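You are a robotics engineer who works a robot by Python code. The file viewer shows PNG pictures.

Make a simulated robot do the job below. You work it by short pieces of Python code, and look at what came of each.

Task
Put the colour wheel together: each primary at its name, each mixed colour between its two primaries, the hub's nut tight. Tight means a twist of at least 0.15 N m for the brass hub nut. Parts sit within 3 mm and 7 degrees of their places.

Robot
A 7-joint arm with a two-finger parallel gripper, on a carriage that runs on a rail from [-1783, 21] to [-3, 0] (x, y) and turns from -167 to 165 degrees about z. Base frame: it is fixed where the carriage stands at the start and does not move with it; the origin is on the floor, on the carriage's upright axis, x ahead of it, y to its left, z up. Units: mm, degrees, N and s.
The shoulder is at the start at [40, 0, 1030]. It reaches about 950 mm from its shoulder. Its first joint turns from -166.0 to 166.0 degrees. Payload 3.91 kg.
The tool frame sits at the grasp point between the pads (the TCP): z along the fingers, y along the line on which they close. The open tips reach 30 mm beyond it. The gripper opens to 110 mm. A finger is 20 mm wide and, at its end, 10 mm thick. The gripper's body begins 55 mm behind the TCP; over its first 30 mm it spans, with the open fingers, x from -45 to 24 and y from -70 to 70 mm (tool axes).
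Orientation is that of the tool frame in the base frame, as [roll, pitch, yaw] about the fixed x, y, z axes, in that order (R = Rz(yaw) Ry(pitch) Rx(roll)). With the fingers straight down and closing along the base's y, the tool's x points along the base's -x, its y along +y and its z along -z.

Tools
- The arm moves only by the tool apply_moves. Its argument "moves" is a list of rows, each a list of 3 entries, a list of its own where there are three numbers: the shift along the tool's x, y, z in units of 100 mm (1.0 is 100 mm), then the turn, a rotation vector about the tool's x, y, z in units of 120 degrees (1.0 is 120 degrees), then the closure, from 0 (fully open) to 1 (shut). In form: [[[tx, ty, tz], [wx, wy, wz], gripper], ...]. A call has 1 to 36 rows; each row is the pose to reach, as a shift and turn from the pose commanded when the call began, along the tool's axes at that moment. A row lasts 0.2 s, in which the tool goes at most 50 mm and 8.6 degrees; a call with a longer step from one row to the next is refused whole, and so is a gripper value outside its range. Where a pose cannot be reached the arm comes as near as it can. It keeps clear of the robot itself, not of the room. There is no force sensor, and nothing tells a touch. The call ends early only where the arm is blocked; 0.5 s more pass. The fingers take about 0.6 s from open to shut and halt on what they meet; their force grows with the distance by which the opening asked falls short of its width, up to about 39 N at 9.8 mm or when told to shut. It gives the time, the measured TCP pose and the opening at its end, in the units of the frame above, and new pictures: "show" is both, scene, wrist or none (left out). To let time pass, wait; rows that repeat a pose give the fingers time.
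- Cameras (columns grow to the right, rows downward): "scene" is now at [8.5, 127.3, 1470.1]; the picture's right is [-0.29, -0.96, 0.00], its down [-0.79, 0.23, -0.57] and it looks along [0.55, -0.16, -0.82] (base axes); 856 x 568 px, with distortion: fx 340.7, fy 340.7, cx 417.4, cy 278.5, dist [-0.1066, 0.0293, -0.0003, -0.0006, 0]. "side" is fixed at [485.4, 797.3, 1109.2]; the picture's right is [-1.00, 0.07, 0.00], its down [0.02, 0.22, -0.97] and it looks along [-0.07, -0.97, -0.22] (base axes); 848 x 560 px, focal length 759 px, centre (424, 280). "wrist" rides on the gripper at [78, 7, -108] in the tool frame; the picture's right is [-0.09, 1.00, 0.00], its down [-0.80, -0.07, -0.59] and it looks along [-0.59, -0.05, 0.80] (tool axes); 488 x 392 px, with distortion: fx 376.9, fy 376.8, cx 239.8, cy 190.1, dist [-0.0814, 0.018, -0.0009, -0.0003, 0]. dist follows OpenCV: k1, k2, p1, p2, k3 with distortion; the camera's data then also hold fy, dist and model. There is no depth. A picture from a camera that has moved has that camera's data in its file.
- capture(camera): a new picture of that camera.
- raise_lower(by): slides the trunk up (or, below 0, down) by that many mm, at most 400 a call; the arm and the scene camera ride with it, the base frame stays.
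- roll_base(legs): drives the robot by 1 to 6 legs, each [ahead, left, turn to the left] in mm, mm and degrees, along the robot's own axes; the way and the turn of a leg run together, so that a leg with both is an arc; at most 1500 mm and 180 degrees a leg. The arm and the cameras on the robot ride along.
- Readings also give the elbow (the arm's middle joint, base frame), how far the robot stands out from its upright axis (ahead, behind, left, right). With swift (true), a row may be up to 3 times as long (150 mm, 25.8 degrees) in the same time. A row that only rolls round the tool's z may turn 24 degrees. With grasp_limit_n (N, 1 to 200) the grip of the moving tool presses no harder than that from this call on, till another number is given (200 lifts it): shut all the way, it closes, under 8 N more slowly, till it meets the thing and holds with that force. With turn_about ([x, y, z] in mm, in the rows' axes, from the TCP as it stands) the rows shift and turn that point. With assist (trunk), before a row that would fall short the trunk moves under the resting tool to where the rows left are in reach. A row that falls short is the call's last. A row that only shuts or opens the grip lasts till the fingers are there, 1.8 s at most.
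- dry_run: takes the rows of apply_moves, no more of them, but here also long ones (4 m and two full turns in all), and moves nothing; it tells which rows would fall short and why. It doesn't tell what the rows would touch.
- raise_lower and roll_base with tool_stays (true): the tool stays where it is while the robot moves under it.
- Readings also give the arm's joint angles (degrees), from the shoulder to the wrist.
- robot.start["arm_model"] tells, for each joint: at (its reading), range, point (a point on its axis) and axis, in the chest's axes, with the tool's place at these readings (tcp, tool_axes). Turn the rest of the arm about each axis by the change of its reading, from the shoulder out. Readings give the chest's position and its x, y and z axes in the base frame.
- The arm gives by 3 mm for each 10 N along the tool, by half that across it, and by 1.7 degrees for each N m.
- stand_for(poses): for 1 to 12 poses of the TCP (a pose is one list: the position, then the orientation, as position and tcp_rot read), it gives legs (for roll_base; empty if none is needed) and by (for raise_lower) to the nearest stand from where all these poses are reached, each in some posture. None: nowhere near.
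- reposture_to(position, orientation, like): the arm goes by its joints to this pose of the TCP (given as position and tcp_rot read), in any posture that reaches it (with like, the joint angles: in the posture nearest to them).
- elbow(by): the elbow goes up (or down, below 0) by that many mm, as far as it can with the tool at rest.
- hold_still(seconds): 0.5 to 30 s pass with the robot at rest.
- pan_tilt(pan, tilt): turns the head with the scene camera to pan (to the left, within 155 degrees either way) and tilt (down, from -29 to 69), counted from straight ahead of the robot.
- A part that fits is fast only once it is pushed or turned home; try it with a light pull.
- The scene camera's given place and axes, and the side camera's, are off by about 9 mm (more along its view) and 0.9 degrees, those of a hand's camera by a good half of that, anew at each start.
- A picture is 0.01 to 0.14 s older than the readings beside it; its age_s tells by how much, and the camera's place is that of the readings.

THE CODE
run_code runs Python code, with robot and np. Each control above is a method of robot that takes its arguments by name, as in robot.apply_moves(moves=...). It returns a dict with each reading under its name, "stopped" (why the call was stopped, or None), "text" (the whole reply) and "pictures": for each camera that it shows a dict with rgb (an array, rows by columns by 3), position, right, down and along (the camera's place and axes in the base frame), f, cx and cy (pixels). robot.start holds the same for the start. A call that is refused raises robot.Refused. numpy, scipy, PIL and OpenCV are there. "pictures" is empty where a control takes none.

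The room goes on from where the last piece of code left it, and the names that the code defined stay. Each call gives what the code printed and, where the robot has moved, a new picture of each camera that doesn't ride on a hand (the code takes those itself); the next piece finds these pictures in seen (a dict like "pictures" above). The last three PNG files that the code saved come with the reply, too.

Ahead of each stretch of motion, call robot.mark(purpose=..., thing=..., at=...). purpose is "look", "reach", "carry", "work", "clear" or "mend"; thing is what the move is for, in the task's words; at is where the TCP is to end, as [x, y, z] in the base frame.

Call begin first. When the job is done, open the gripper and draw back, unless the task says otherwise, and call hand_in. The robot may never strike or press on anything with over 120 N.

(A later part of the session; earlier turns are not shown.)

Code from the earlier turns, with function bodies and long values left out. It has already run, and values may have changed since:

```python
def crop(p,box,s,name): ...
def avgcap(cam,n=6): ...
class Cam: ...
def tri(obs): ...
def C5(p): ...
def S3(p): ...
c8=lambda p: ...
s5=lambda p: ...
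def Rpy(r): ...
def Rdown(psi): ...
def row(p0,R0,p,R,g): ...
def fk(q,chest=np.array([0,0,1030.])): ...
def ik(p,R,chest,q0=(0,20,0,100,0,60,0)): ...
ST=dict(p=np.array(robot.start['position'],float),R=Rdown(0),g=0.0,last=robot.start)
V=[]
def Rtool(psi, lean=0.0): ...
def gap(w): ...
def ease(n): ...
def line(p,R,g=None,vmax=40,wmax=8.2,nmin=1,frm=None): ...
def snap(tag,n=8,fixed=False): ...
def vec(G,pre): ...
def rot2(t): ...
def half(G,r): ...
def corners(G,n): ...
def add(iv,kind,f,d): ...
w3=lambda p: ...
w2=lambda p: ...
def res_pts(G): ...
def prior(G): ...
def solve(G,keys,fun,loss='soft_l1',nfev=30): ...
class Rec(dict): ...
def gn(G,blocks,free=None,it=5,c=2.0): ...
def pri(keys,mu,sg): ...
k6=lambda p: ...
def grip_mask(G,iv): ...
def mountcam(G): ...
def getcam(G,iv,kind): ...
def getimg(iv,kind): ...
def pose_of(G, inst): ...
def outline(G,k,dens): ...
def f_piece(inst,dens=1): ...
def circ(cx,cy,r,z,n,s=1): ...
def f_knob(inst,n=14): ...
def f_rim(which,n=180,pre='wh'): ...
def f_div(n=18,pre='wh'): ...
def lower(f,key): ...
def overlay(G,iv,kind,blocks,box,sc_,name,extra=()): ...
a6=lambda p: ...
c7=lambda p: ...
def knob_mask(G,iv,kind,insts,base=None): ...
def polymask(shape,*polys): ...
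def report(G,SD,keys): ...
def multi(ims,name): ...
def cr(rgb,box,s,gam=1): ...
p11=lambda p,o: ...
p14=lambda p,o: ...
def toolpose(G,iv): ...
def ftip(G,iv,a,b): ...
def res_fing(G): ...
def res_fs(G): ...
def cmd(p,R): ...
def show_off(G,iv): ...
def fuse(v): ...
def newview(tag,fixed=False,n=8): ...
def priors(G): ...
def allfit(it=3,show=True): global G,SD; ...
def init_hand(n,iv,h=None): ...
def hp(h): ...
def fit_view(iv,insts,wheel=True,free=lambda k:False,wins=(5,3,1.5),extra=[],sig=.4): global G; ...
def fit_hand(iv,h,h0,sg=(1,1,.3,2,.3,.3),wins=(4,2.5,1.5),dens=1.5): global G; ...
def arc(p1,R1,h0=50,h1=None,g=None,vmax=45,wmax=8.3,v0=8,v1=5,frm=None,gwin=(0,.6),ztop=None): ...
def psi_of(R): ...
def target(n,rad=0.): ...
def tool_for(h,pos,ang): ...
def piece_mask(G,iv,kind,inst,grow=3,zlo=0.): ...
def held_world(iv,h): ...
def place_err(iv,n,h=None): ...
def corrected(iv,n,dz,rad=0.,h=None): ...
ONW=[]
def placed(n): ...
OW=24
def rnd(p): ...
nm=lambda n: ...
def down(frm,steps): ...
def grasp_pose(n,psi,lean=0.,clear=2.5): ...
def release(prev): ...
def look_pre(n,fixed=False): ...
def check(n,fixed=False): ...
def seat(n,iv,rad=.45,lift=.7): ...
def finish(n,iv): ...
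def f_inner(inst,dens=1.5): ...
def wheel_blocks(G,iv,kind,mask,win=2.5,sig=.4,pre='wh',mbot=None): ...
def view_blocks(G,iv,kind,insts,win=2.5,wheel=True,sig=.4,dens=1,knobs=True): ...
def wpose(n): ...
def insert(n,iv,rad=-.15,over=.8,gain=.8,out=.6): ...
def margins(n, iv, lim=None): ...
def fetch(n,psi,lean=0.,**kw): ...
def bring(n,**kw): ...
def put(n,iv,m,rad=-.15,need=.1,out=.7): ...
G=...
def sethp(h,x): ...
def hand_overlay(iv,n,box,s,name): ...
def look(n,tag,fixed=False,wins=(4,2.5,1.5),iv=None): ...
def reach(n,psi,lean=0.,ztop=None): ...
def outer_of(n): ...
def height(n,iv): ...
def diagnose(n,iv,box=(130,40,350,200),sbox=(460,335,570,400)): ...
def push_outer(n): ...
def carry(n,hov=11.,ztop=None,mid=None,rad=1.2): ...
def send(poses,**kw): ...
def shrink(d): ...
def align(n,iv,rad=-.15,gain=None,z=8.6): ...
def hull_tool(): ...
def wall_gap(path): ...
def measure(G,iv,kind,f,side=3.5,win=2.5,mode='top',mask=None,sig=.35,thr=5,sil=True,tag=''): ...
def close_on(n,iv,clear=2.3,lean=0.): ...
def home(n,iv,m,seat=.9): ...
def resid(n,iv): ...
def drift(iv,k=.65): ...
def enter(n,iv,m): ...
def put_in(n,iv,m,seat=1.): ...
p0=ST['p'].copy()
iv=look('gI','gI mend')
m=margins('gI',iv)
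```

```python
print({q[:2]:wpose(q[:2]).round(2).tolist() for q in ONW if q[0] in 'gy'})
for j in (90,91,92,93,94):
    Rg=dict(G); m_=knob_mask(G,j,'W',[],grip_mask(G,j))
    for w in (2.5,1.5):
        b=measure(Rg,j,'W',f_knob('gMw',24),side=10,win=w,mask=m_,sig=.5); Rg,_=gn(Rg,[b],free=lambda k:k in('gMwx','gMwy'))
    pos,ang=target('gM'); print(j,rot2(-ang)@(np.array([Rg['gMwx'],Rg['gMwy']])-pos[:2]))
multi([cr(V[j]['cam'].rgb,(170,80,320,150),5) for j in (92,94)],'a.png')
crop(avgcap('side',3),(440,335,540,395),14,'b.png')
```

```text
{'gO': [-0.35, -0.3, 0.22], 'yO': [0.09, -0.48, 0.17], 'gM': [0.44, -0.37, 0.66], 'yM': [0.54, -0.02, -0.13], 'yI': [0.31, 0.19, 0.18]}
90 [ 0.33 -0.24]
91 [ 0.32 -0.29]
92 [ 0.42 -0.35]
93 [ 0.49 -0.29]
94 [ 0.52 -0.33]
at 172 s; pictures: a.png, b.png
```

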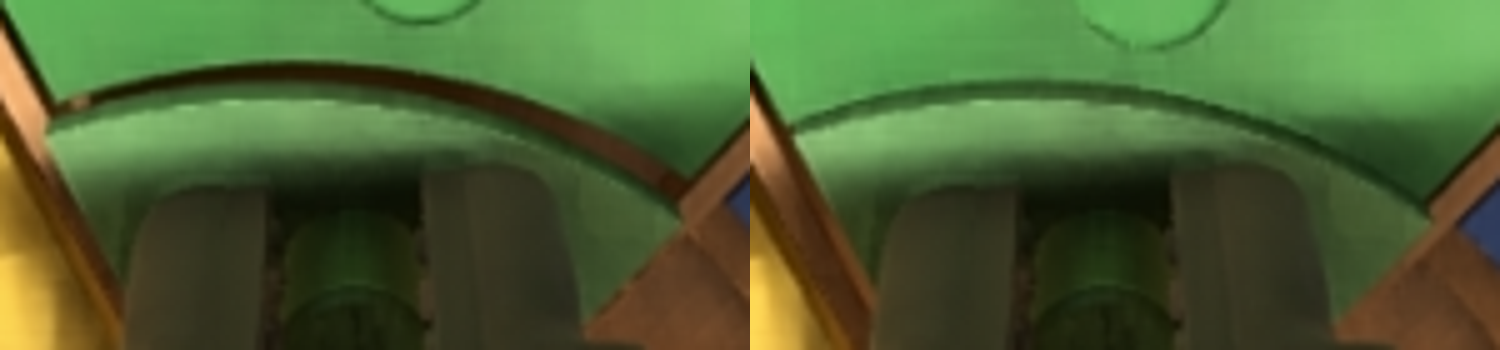

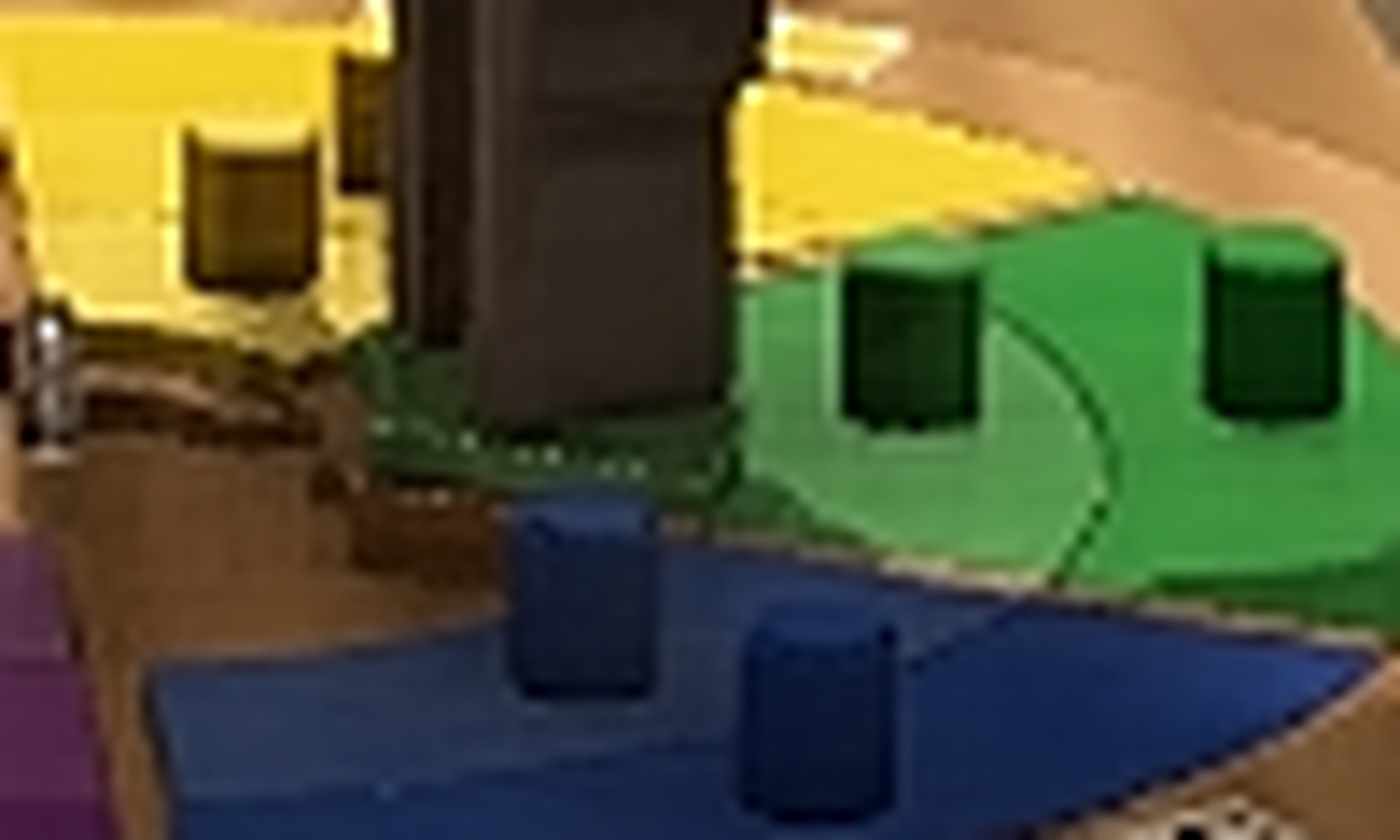

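```python
p0=ST['p'].copy()
send([(p0+(.9,-.6,.8),ST['R'],1.)])
iv=look('gI','gI mend2'); m=margins('gI',iv)
```

```text
t 172.0 at [371.3 -30.4 860.2] err [-1.88  0.27  0.26] [ 0.05 -0.09 -0.08] open 10.6 q [-5.0, -1.6, -9.8, 130.2, -0.6, 51.2, -16.3] chest [0.2, 0.1, 879.2] 
view 95 tool [371.76 -29.64 860.11] | vs reading [ 0.46  0.76 -0.09] [0.14 0.16 0.12] | vs cmd [-1.42  1.02  0.17] [0.19 0.06 0.05]
in-hand edge residual px: median 0.18  80% 0.29  n 34
gI held-target [ 0.88 -0.27  2.95] rad/tan [-0.88  0.26] ang -0.13 tilt [ 0.01 -0.19]
placed rad/tan/ang: {'gM': [0.4, -0.4, 0.6], 'bM': [0.5, 1.0, 0.2]}
clearances outer,+,- [1.08 0.15 0.6 ]
at 172 s; pictures: scene, side, a.png
```

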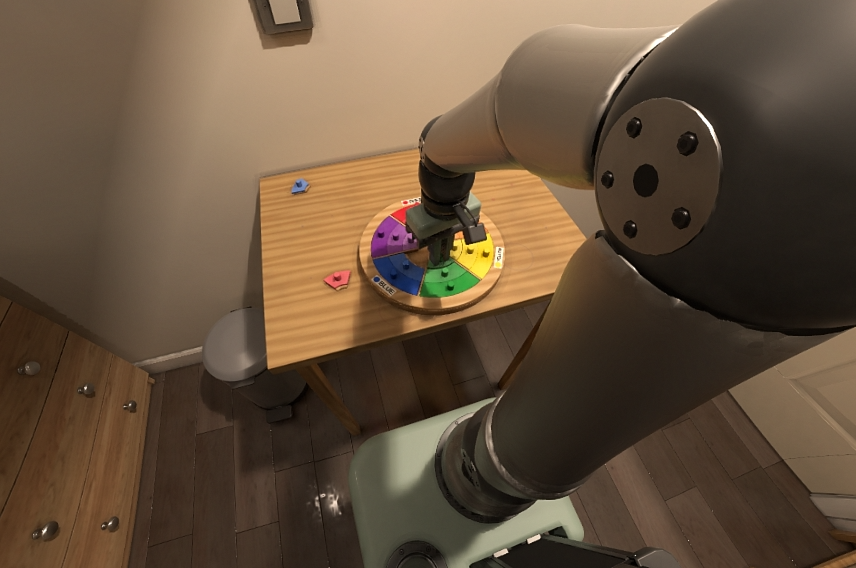

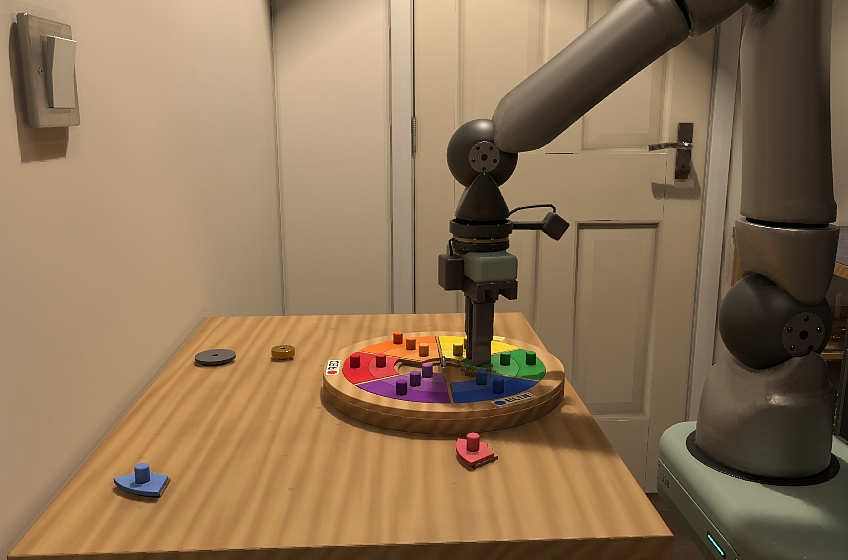

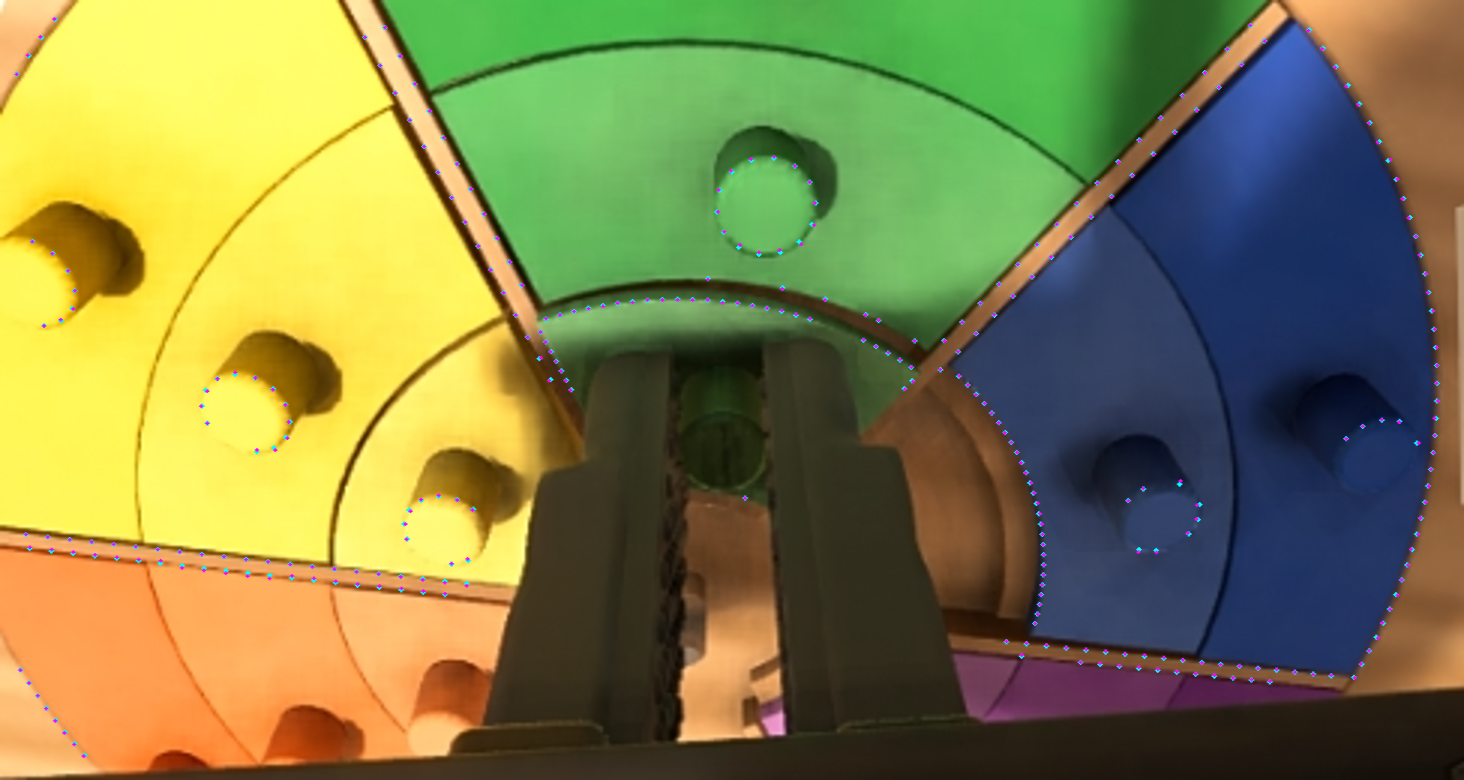

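```python
robot.mark(purpose='carry',thing=nm('gI'),at=[370,-29.4,857.2])
p0=ST['p'].copy()
send([(p0+(-.3,.1,-1.6),ST['R'],1.),(p0+(-.4,.1,-3.0),ST['R'],1.)])
iv=look('gI','gI low'); m=margins('gI',iv)
```

```text
t 172.6 at [369.9 -27.9 859. ] err [-2.88  2.67  2.06] [ 0.05 -0.09 -0.08] open 10.6 q [-5.0, -1.6, -9.7, 130.6, -0.6, 50.8, -16.3] chest [0.1, 0.1, 879.3] 
view 96 tool [370.53 -29.23 858.01] | vs reading [ 0.63 -1.33 -0.99] [0.09 0.15 0.13] | vs cmd [-2.25  1.34  1.07] [0.14 0.05 0.05]
in-hand edge residual px: median 0.12  80% 0.25  n 34
gI held-target [-0.34  0.11  0.86] rad/tan [ 0.34 -0.1 ] ang -0.13 tilt [ 0.   -0.14]
placed rad/tan/ang: {'bM': [0.5, 1.0, 0.2]}
clearances outer,+,- [0.47 1.08 0.89]
at 173 s; pictures: scene, side, a.png
```

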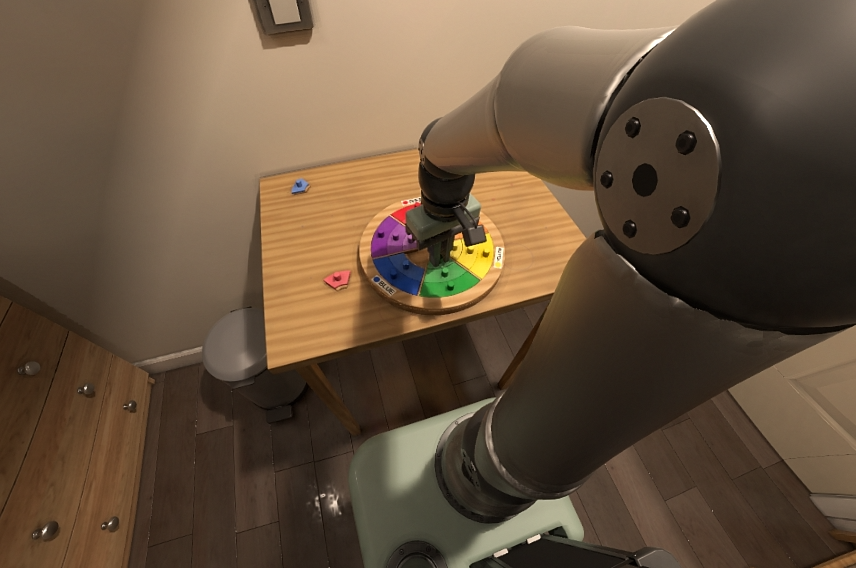

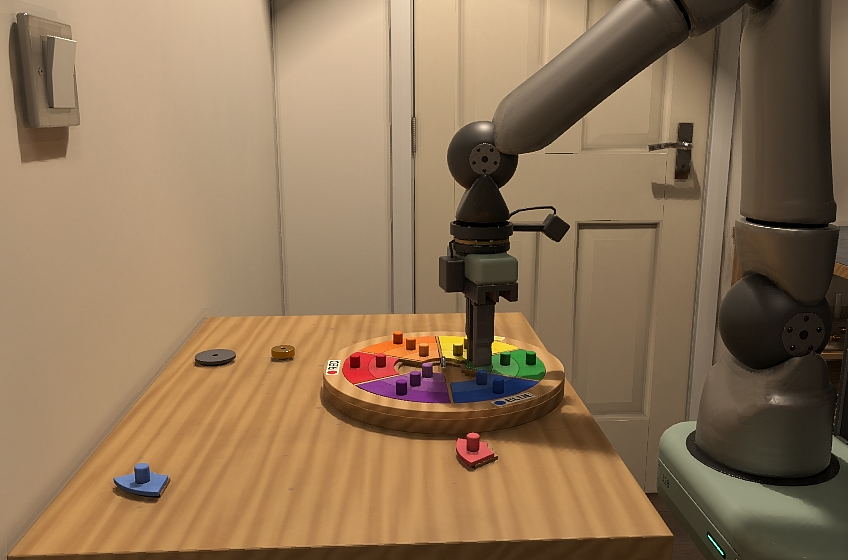

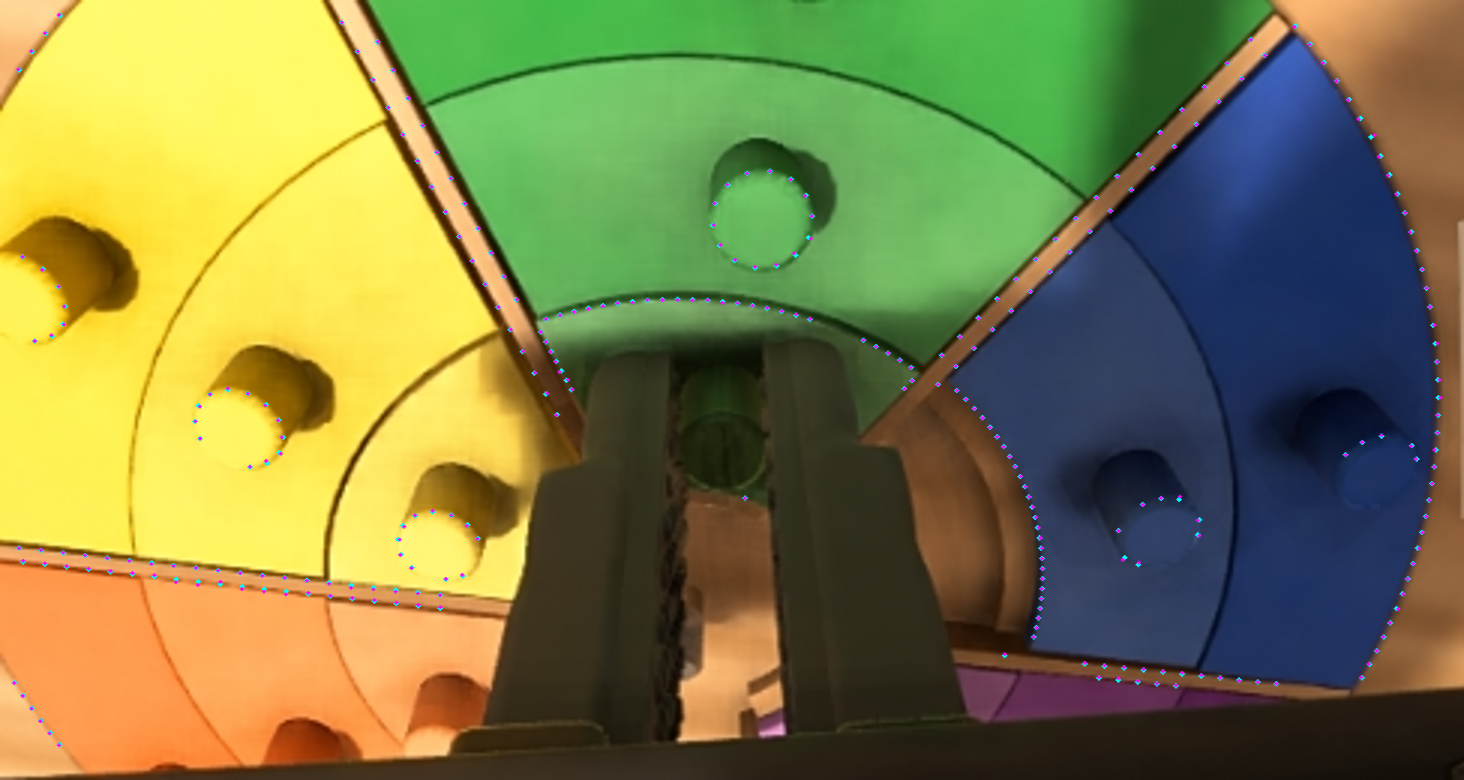

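```python
p0=ST['p'].copy()
send([(p0+(-.9,0,-1.6),ST['R'],1.)])
iv=check('gI'); print(height('gI',iv)); assert height('gI',iv)<1.2
def home(n,iv,m,seat=.9):
    rin=max(min(wpose(outer_of(n))[0]-.3,.2),-1.35)
    for k in range(3):
        if m[0]>0.15: break
        p,R=corrected(iv,n,4.3,rin); p0=ST['p']; p[:2]=p0[:2]+.8*(p-p0)[:2]; p[2]=min(p[2],p0[2]+.5)
        send([(p,R,1.)]); iv=look(n,n+' in2'); m=margins(n,iv)
    p0=ST['p'].copy(); pa,R=corrected(iv,n,.6,rin); pc,_=corrected(iv,n,-.9,seat)
    d=(pa-p0)[:2]; off=d-shrink(d)
    for q in (pa,pc): q[:2]-=off
    send([(np.r_[pa[:2],(p0[2]+pa[2])/2],R,1.),(pa,R,1.),((pa+pc)/2,R,1.),(pc,R,1.)])
    iv=check(n); print('height %.2f'%height(n,iv))
    return iv
finish('gI',iv); push_outer('gI')
fetch('rI',10)
OFFW=dict(p=np.array([-1.6,1.4,1.2]),r=np.array([0,.05,.1]))
iv,m=bring('rI',rad=1.0)
```

```text
t 173.3 at [369.1 -29.1 856.3] err [-2.78  1.47  0.96] [ 0.05 -0.09 -0.08] open 10.6 q [-5.1, -1.5, -9.6, 130.8, -0.7, 50.4, -16.1] chest [0.1, 0.1, 879.3] 
view 97 tool [370.01 -28.17 856.41] | vs reading [0.91 0.93 0.11] [0.11 0.11 0.12] | vs cmd [-1.86  2.4   1.07] [0.16 0.02 0.04]
gI held-target [-0.84  1.19 -0.75] rad/tan [ 0.85 -1.17] ang -0.14 tilt [-0.03 -0.16]
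-0.7484470436269
t 173.8 at [369.1 -29.2 856.4] err [-2.78  1.37  1.06] [ 0.05 -0.09 -0.08] open 24.4 q [-5.1, -1.5, -9.6, 130.8, -0.7, 50.5, -16.1] chest [0.1, 0.1, 879.3] 
t 176.3 at [401.3 155.8 839.2] err [-1.45  2.85  0.81] [-0.23  0.26  0.15] open 24.4 q [-18.6, 8.9, 5.1, 121.6, -1.2, 49.8, 14.3] chest [0.1, 0.1, 879.3] 
view 98 tool [401.91 154.55 839.55] | vs reading [ 0.61 -1.25  0.35] [-0.01  0.05  0.06] | vs cmd [-0.84  1.59  1.16] [-0.24  0.31  0.21]
in tool [ -0.6    0.54 -40.14  -3.25   0.2   -0.25]
t 176.9 at [401.2 155.9 839.5] err [-1.55  2.95  1.11] [-0.13  0.28  0.15] open 10.2 q [-18.6, 8.9, 5.1, 121.6, -1.1, 49.8, 14.2] chest [0.1, 0.1, 879.3] 
expected [ -0.6    0.54 -40.14  -3.25   0.2   -0.25]
rIh [ -0.58  -0.04 -40.15  -2.92   0.2   -0.26] sd [0.06 0.07 0.1  0.27 0.15 0.15] rms px 0.24 31
carry to [455.04 -30.44 868.47] psi 2.2006651520631983
t 179.4 at [453.2 -30.8 865.9] err [-3.44  1.04 -1.37] [-0.   -0.01  0.1 ] open 10.2 q [-2.3, 9.3, -7.0, 116.0, 1.2, 54.8, -7.5] chest [0.1, 0.1, 879.3] 
view 100 tool [452.8  -30.39 866.9 ] | vs reading [-0.4   0.41  1.  ] [ 0.06 -0.03 -0.01] | vs cmd [-3.84  1.45 -0.36] [ 0.05 -0.03  0.09]
in-hand edge residual px: median 0.23  80% 1.32  n 25
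rI held-target [-1.19  0.08  9.43] rad/tan [-1.19  0.06] ang -0.01 tilt [-0.08 -0.05]
placed rad/tan/ang: {'bM': [0.5, 1.0, 0.2], 'oI': [1.0, -0.6, -0.0], 'pI': [0.3, 0.4, -0.3], 'yI': [0.4, 0.2, 0.2]}
clearances outer,+,- [2.11 0.2  0.3 ]
at 179 s; pictures: scene, side, b.png, a.png
```

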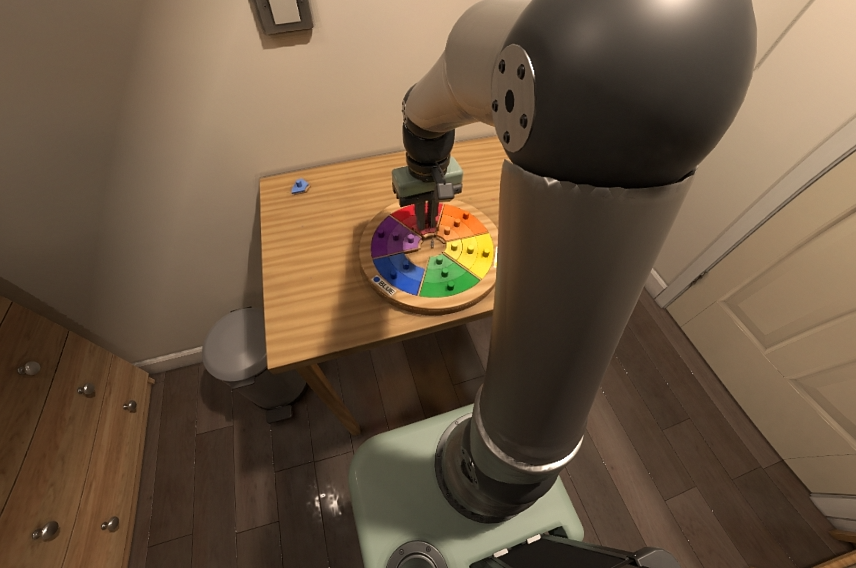

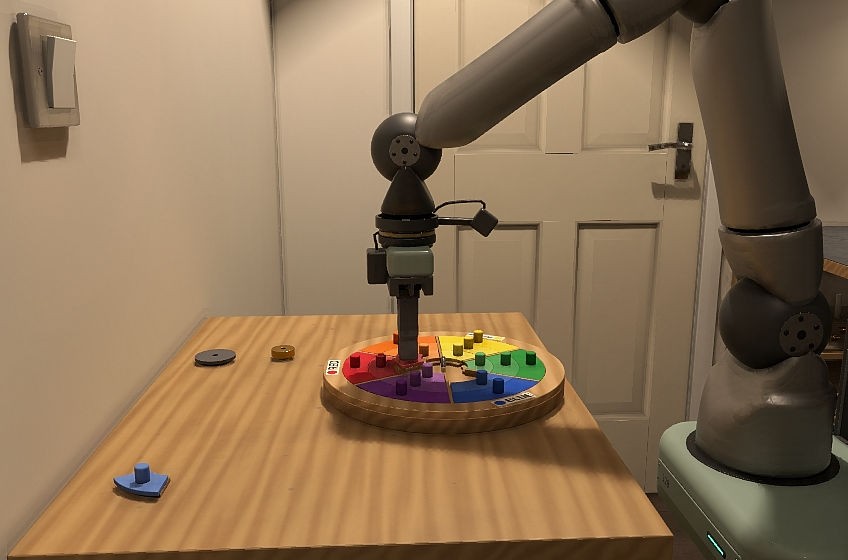

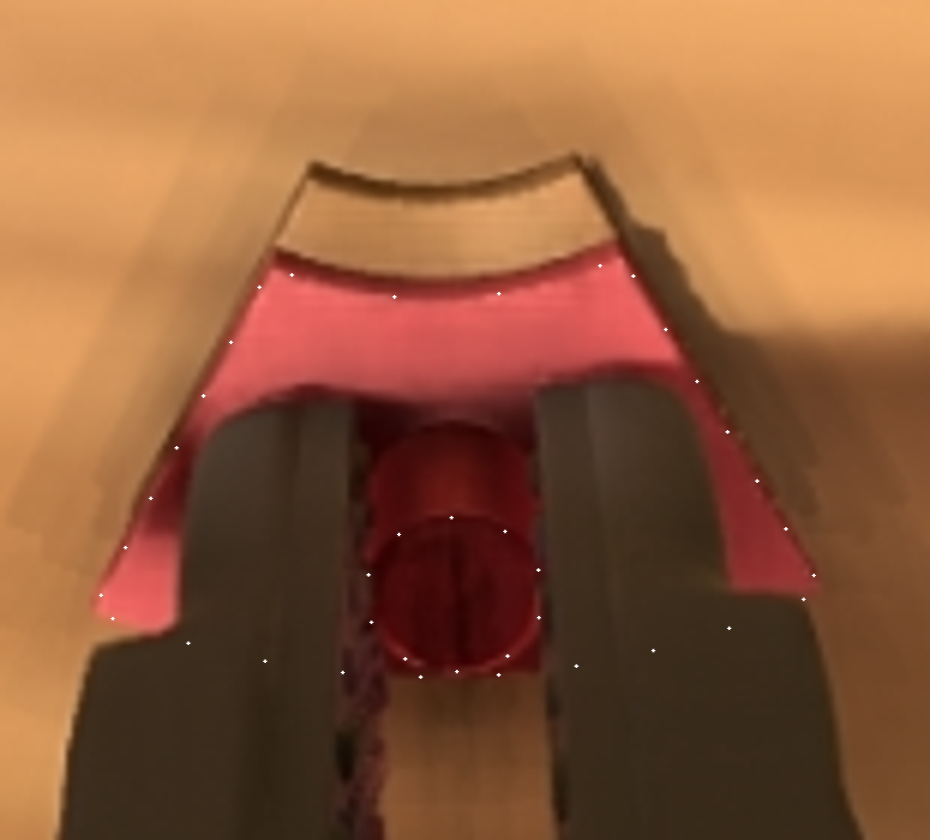

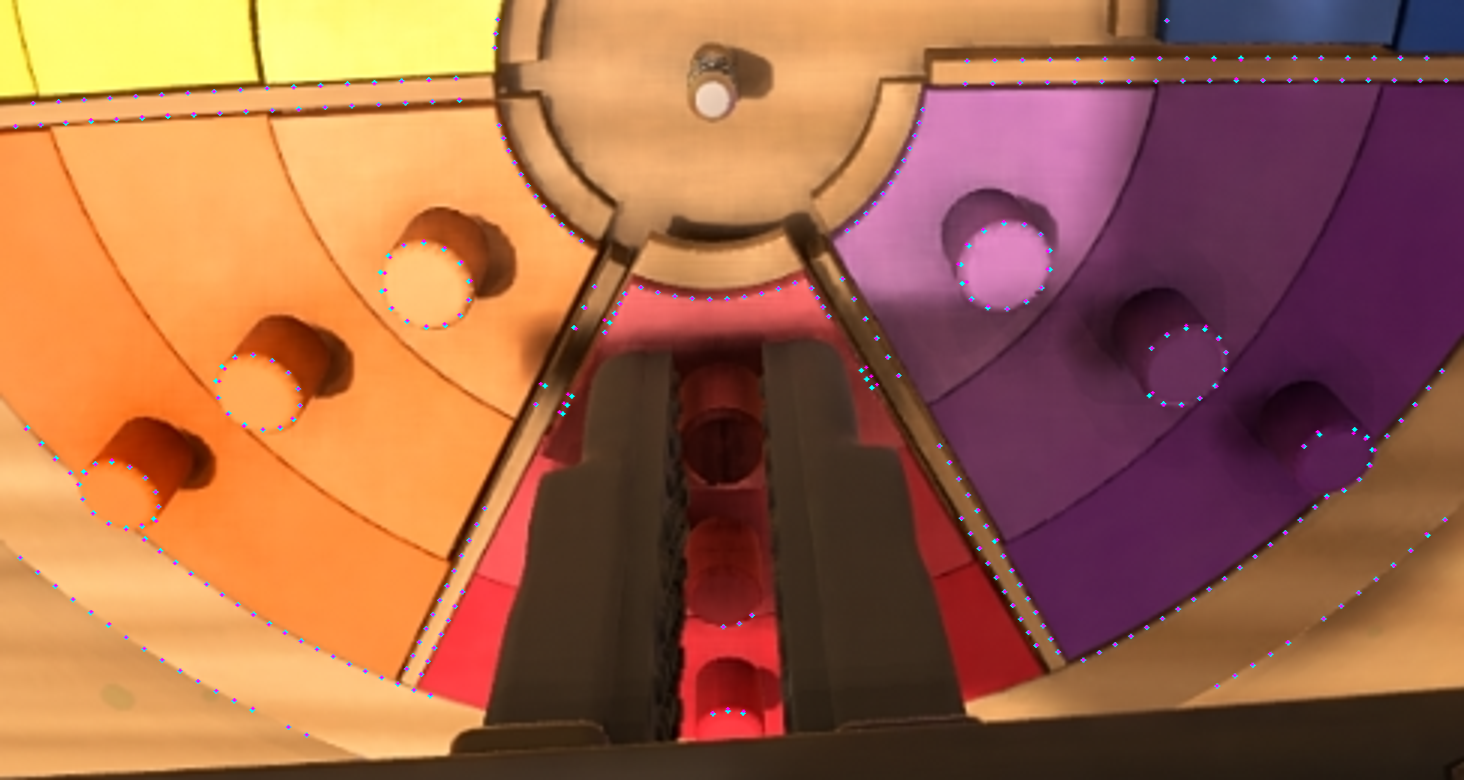

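```python
iv=put_in('rI',iv,m,1.0)
```

```text
expected drift [1.27 0.16]
t 180.4 at [456.2 -31.1 861.8] err [-0.85  0.99 -1.13] [ 0.   -0.11  0.09] open 10.2 q [-2.2, 9.9, -7.0, 115.9, 1.3, 54.3, -7.6] chest [0.2, 0.1, 879.3] 
view 101 tool [455.54 -31.06 862.76] | vs reading [-0.66  0.04  0.96] [ 0.06  0.01 -0.01] | vs cmd [-1.51  1.03 -0.17] [ 0.06 -0.1   0.07]
in-hand edge residual px: median 0.17  80% 0.42  n 24
rI held-target [ 1.61 -0.59  5.29] rad/tan [ 1.62 -0.57] ang -0.01 tilt [-0.15 -0.06]
placed rad/tan/ang: {'oI': [1.0, -0.6, -0.1], 'pI': [0.3, 0.4, -0.3], 'yI': [0.3, 0.2, 0.2]}
clearances outer,+,- [-0.31  2.14  1.15]
t 180.9 at [452.9 -30.5 862.3] err [-3.02  1.12  0.36] [ 0.   -0.11  0.07] open 10.2 q [-2.3, 9.8, -7.0, 116.3, 1.2, 54.0, -7.5] chest [0.1, 0.1, 879.3] 
view 102 tool [453.58 -30.51 861.71] | vs reading [ 0.68 -0.01 -0.59] [ 0.05  0.06 -0.02] | vs cmd [-2.34  1.11 -0.23] [ 0.06 -0.05  0.06]
in-hand edge residual px: median 0.15  80% 0.32  n 25
rI held-target [-0.39 -0.04  4.24] rad/tan [-0.39 -0.05] ang -0.02 tilt [-0.1  -0.06]
placed rad/tan/ang: {'bM': [0.6, 1.0, 0.3], 'oI': [1.0, -0.6, -0.1], 'pI': [0.3, 0.3, -0.3], 'yI': [0.4, 0.2, 0.2]}
clearances outer,+,- [1.47 0.69 0.6 ]
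t 182.0 at [454.1 -29.6 858.6] err [-2.92  2.01  1.8 ] [ 0.1  -0.01  0.06] open 10.2 q [-2.3, 10.3, -6.9, 116.4, 1.4, 53.4, -7.6] chest [-0.0, 0.1, 879.3] 
view 103 tool [454.66 -29.67 857.63] | vs reading [ 0.56 -0.07 -0.97] [ 0.03 -0.01  0.01] | vs cmd [-2.36  1.94  0.83] [ 0.13 -0.01  0.07]
rI held-target [0.66 0.85 0.16] rad/tan [0.65 0.86] ang 0.01 tilt [-0.06 -0.13]
height 0.16
at 182 s; pictures: scene, side, a.png
```

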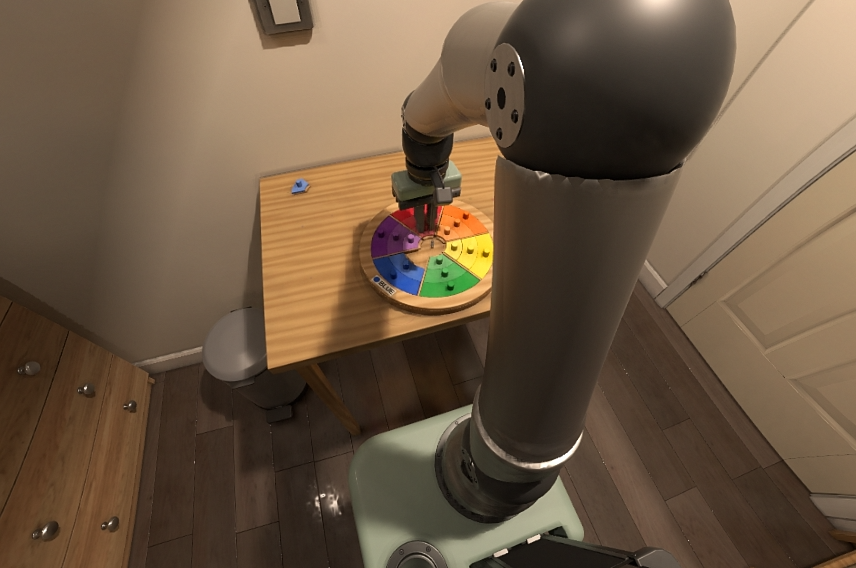

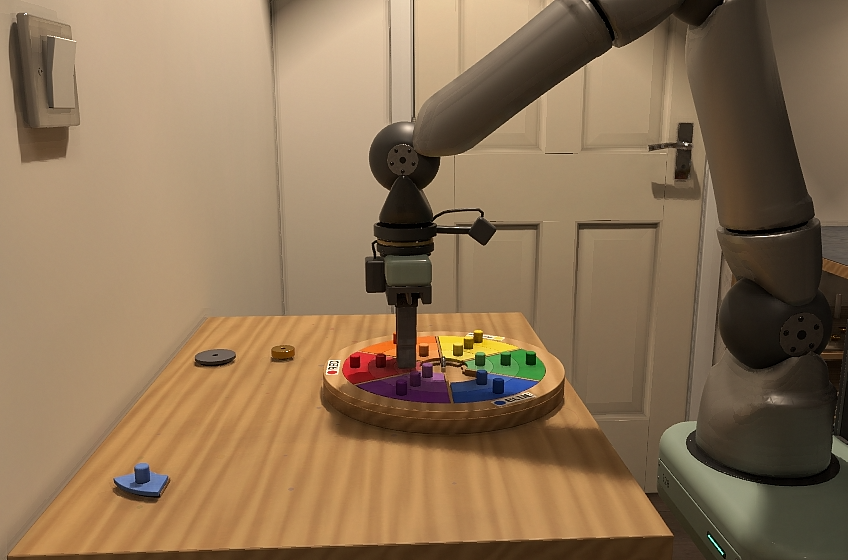

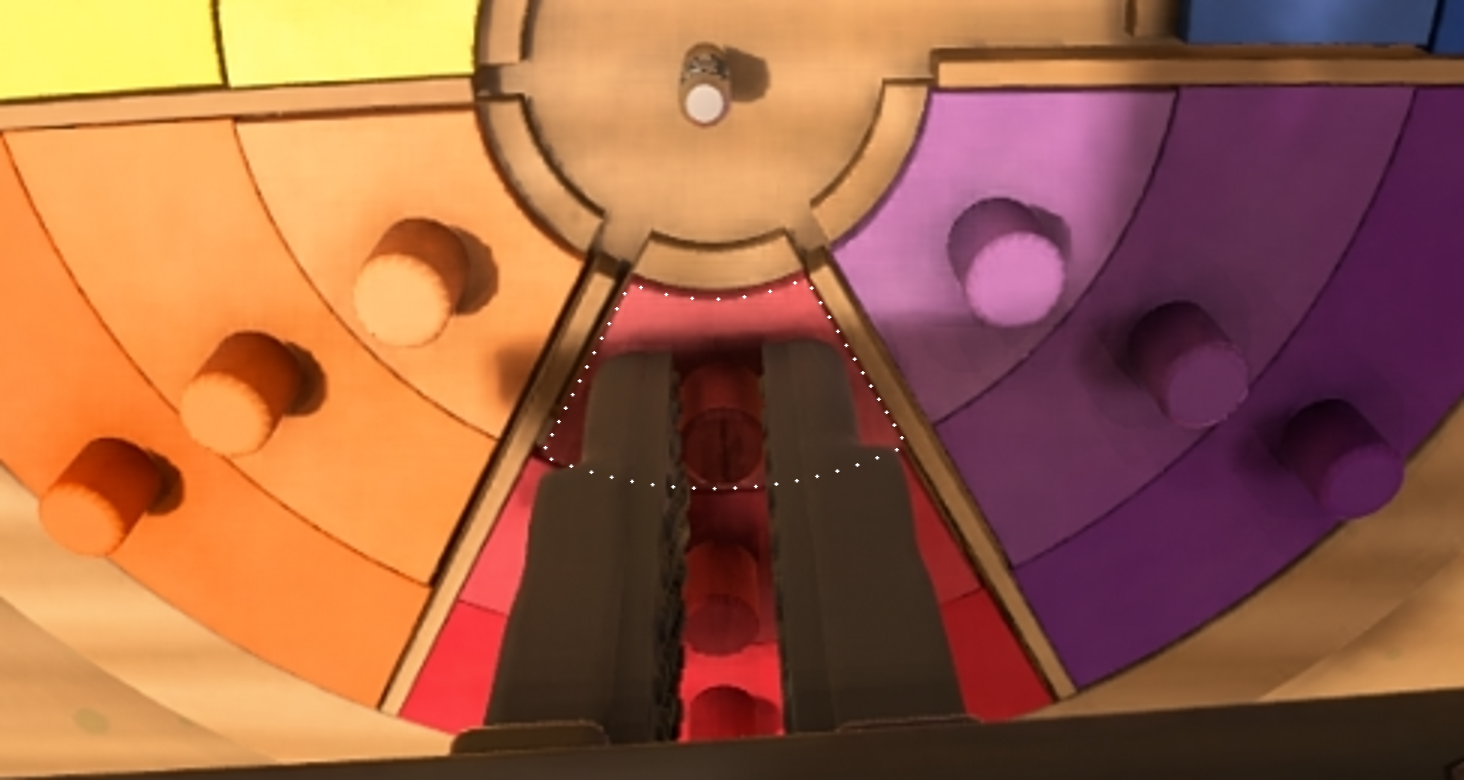

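```python
import inspect
finish('rI',iv); push_outer('rI')
```

```text
t 182.6 at [454.6 -29.1 856.5] err [-2.42  2.51 -0.3 ] [ 0.1  -0.01  0.06] open 24.5 q [-2.2, 10.4, -6.9, 116.5, 1.4, 53.3, -7.6] chest [0.1, 0.1, 879.2] 
at 183 s; pictures: scene, side
```

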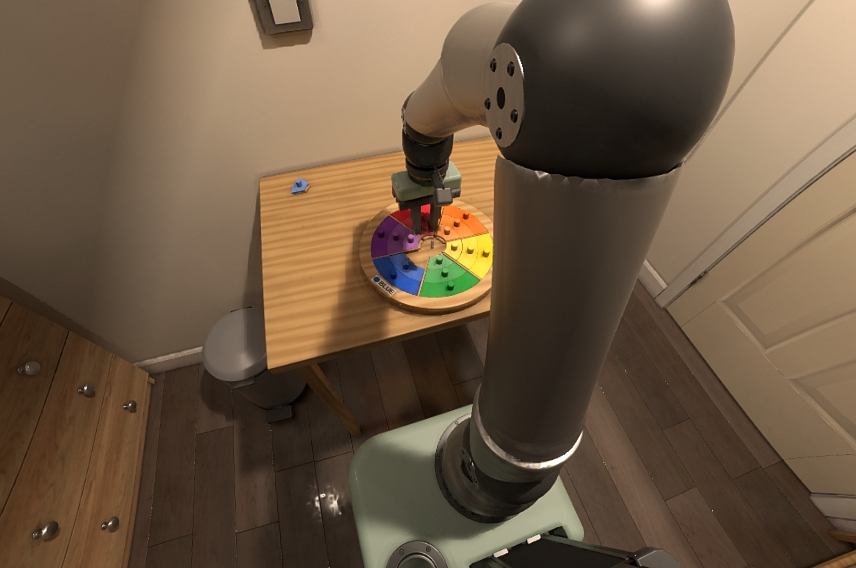

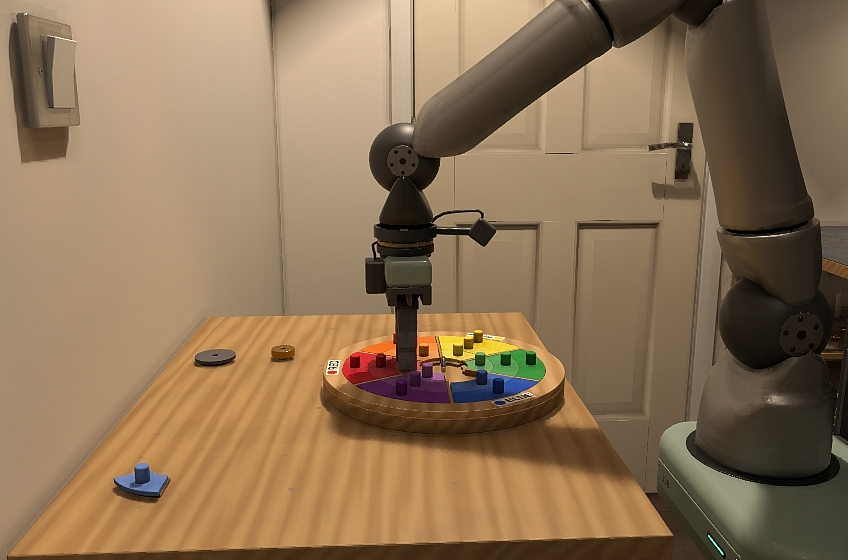

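```python
for psi,lean in [(15,10),(0,8),(15,6),(0,0)]:
    pt,Rt=grasp_pose('bI',psi,lean); p,R=cmd(pt,Rt)
    path=arc(p+(0,0,12),R,ztop=max(ST['p'][2]+38,892),g=gap(OW),v1=8); path+=down(path[-1],[7,5])
    print(psi,lean,pt,wall_gap(path),len(path))
print(G['bIx'],G['bIy'],G['bIt'])
```

```text
15 10 [682.76 195.73 840.87] max x 724, above z 1060: 692 14
0 8 [683.49 196.9  840.69] max x 723, above z 1060: 701 14
15 6 [684.48 196.2  840.47] max x 730, above z 1060: 708 14
0 0 [687.11 196.9  839.59] max x 735, above z 1060: 733 14
687.1077709694632 196.89834272695137 58.82973216928597
at 183 s; pictures: none, as the robot has not moved
```

```python
psi,lean=22,10
pt,Rt=grasp_pose('bI',psi,lean); p,R=cmd(pt,Rt)
path=arc(p+(0,0,12),R,ztop=max(ST['p'][2]+38,892),g=gap(OW),v1=8); path+=down(path[-1],[7,5]); print(wall_gap(path))
reach('bI',psi,lean); iv=look_pre('bI'); print(hp('bIh'))
```

```text
max x 725, above z 1060: 695
t 185.7 at [680.8 195.7 841.4] err [-3.73  2.49  1.73] [-0.04  0.19 -0.25] open 24.5 q [-15.3, 42.7, 2.4, 67.8, -0.9, 59.5, -4.4] chest [0.1, 0.1, 879.3] 
view 104 tool [681.94 195.11 841.19] | vs reading [ 1.14 -0.59 -0.21] [ 0.04  0.   -0.03] | vs cmd [-2.59  1.9   1.52] [ 0.    0.19 -0.28]
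in tool [  0.25  -0.18 -42.26  37.82  -0.07   9.91]
[  0.25  -0.18 -42.26  37.82  -0.07   9.91]
at 186 s; pictures: scene, side, a.png
```

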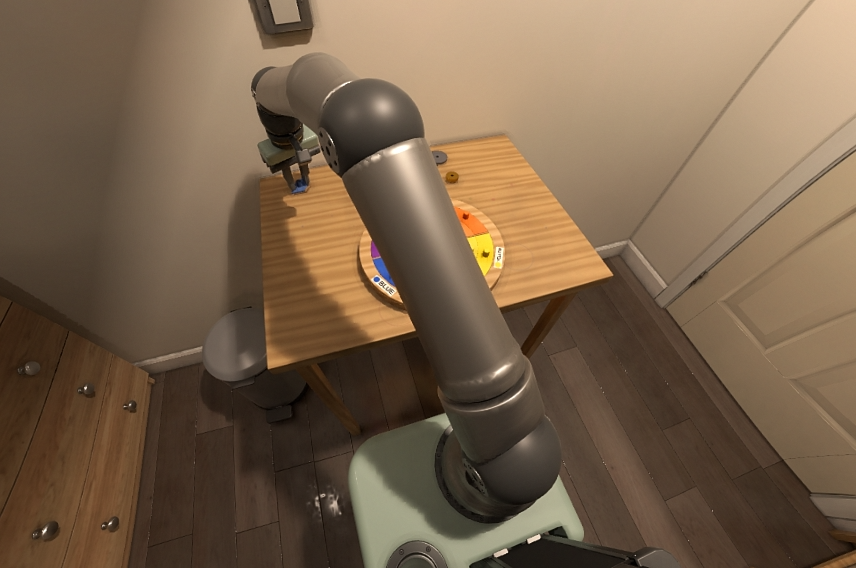

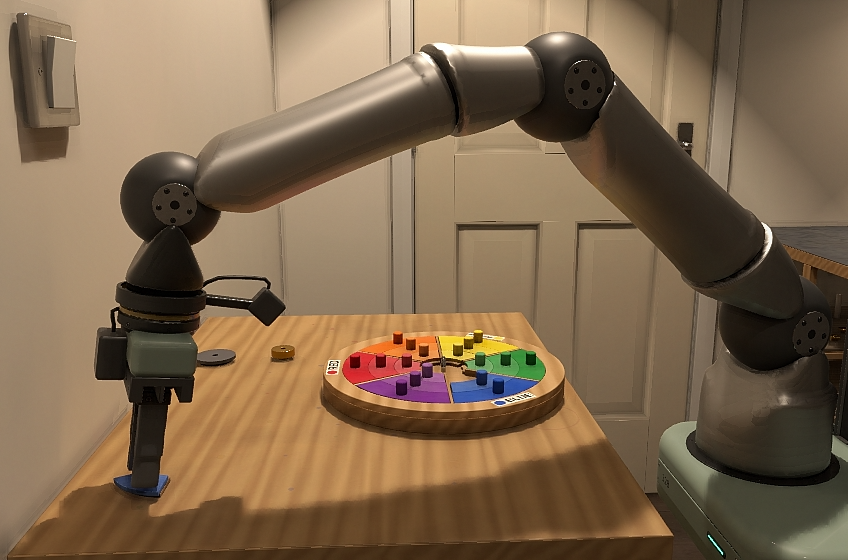

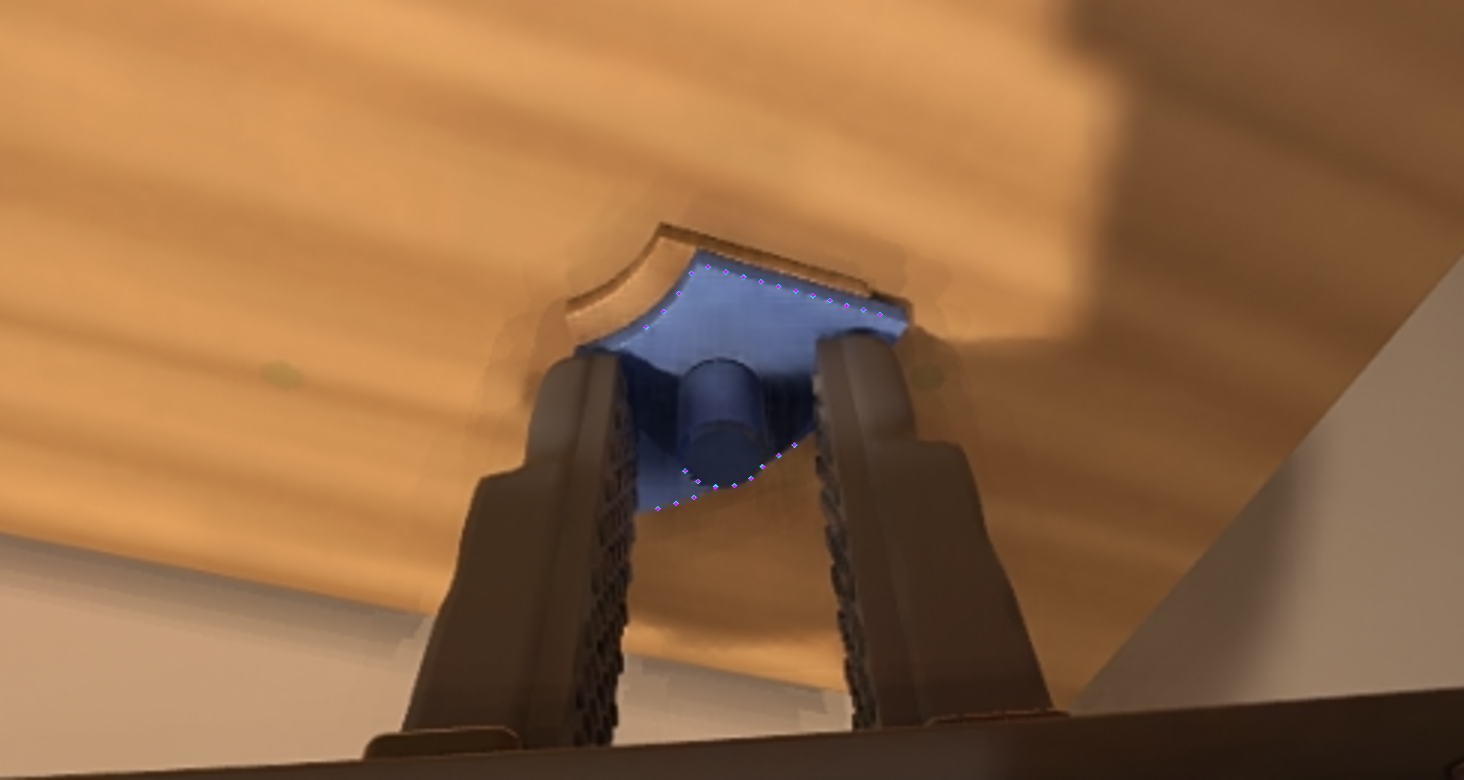

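```python
iv=close_on('bI',iv,lean=10); print(ST['last']['opening'],hp('bIh'))
assert 9<ST['last']['opening']<13
iv,m=bring('bI',rad=1.0)
```

```text
t 186.3 at [680.7 195.7 841.7] err [-3.83  2.49  2.03] [-0.04  0.19 -0.25] open 10.4 q [-15.3, 42.7, 2.4, 67.8, -0.9, 59.5, -4.4] chest [0.1, 0.1, 879.3] 
expected [  0.25  -0.18 -42.26  37.82  -0.07   9.91]
bIh [  0.07   0.   -42.25  36.83  -0.03   9.9 ] sd [0.06 0.05 0.1  0.22 0.14 0.15] rms px 0.16 41
10.4 [  0.07   0.   -42.25  36.83  -0.03   9.9 ]
carry to [390.44   1.85 870.12] psi 82.45646273804645
t 189.6 at [389.5   2.3 871.5] err [-2.54  1.85  2.58] [-0.12 -0.06 -0.17] open 10.4 q [12.0, -0.2, 6.8, 127.2, 12.2, 53.0, -94.7] chest [0.2, 0.1, 879.3] 
view 106 tool [390.49   2.38 870.84] | vs reading [ 0.99  0.08 -0.66] [-0.17  0.   -0.  ] | vs cmd [-1.55  1.93  1.92] [-0.29 -0.06 -0.18]
in-hand edge residual px: median 0.27  80% 0.48  n 29
bI held-target [-0.33  1.19 11.69] rad/tan [ 1.2  -0.29] ang -0.28 tilt [-0.11  0.29]
placed rad/tan/ang: {'bM': [0.6, 1.0, 0.3], 'oI': [1.0, -0.6, -0.2], 'pI': [0.3, 0.1, -0.2], 'gI': [1.1, -0.6, -0.1], 'rI': [0.8, 0.7, -0.2]}
clearances outer,+,- [-0.26  1.67  1.11]
at 190 s; pictures: scene, side, b.png, a.png
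```

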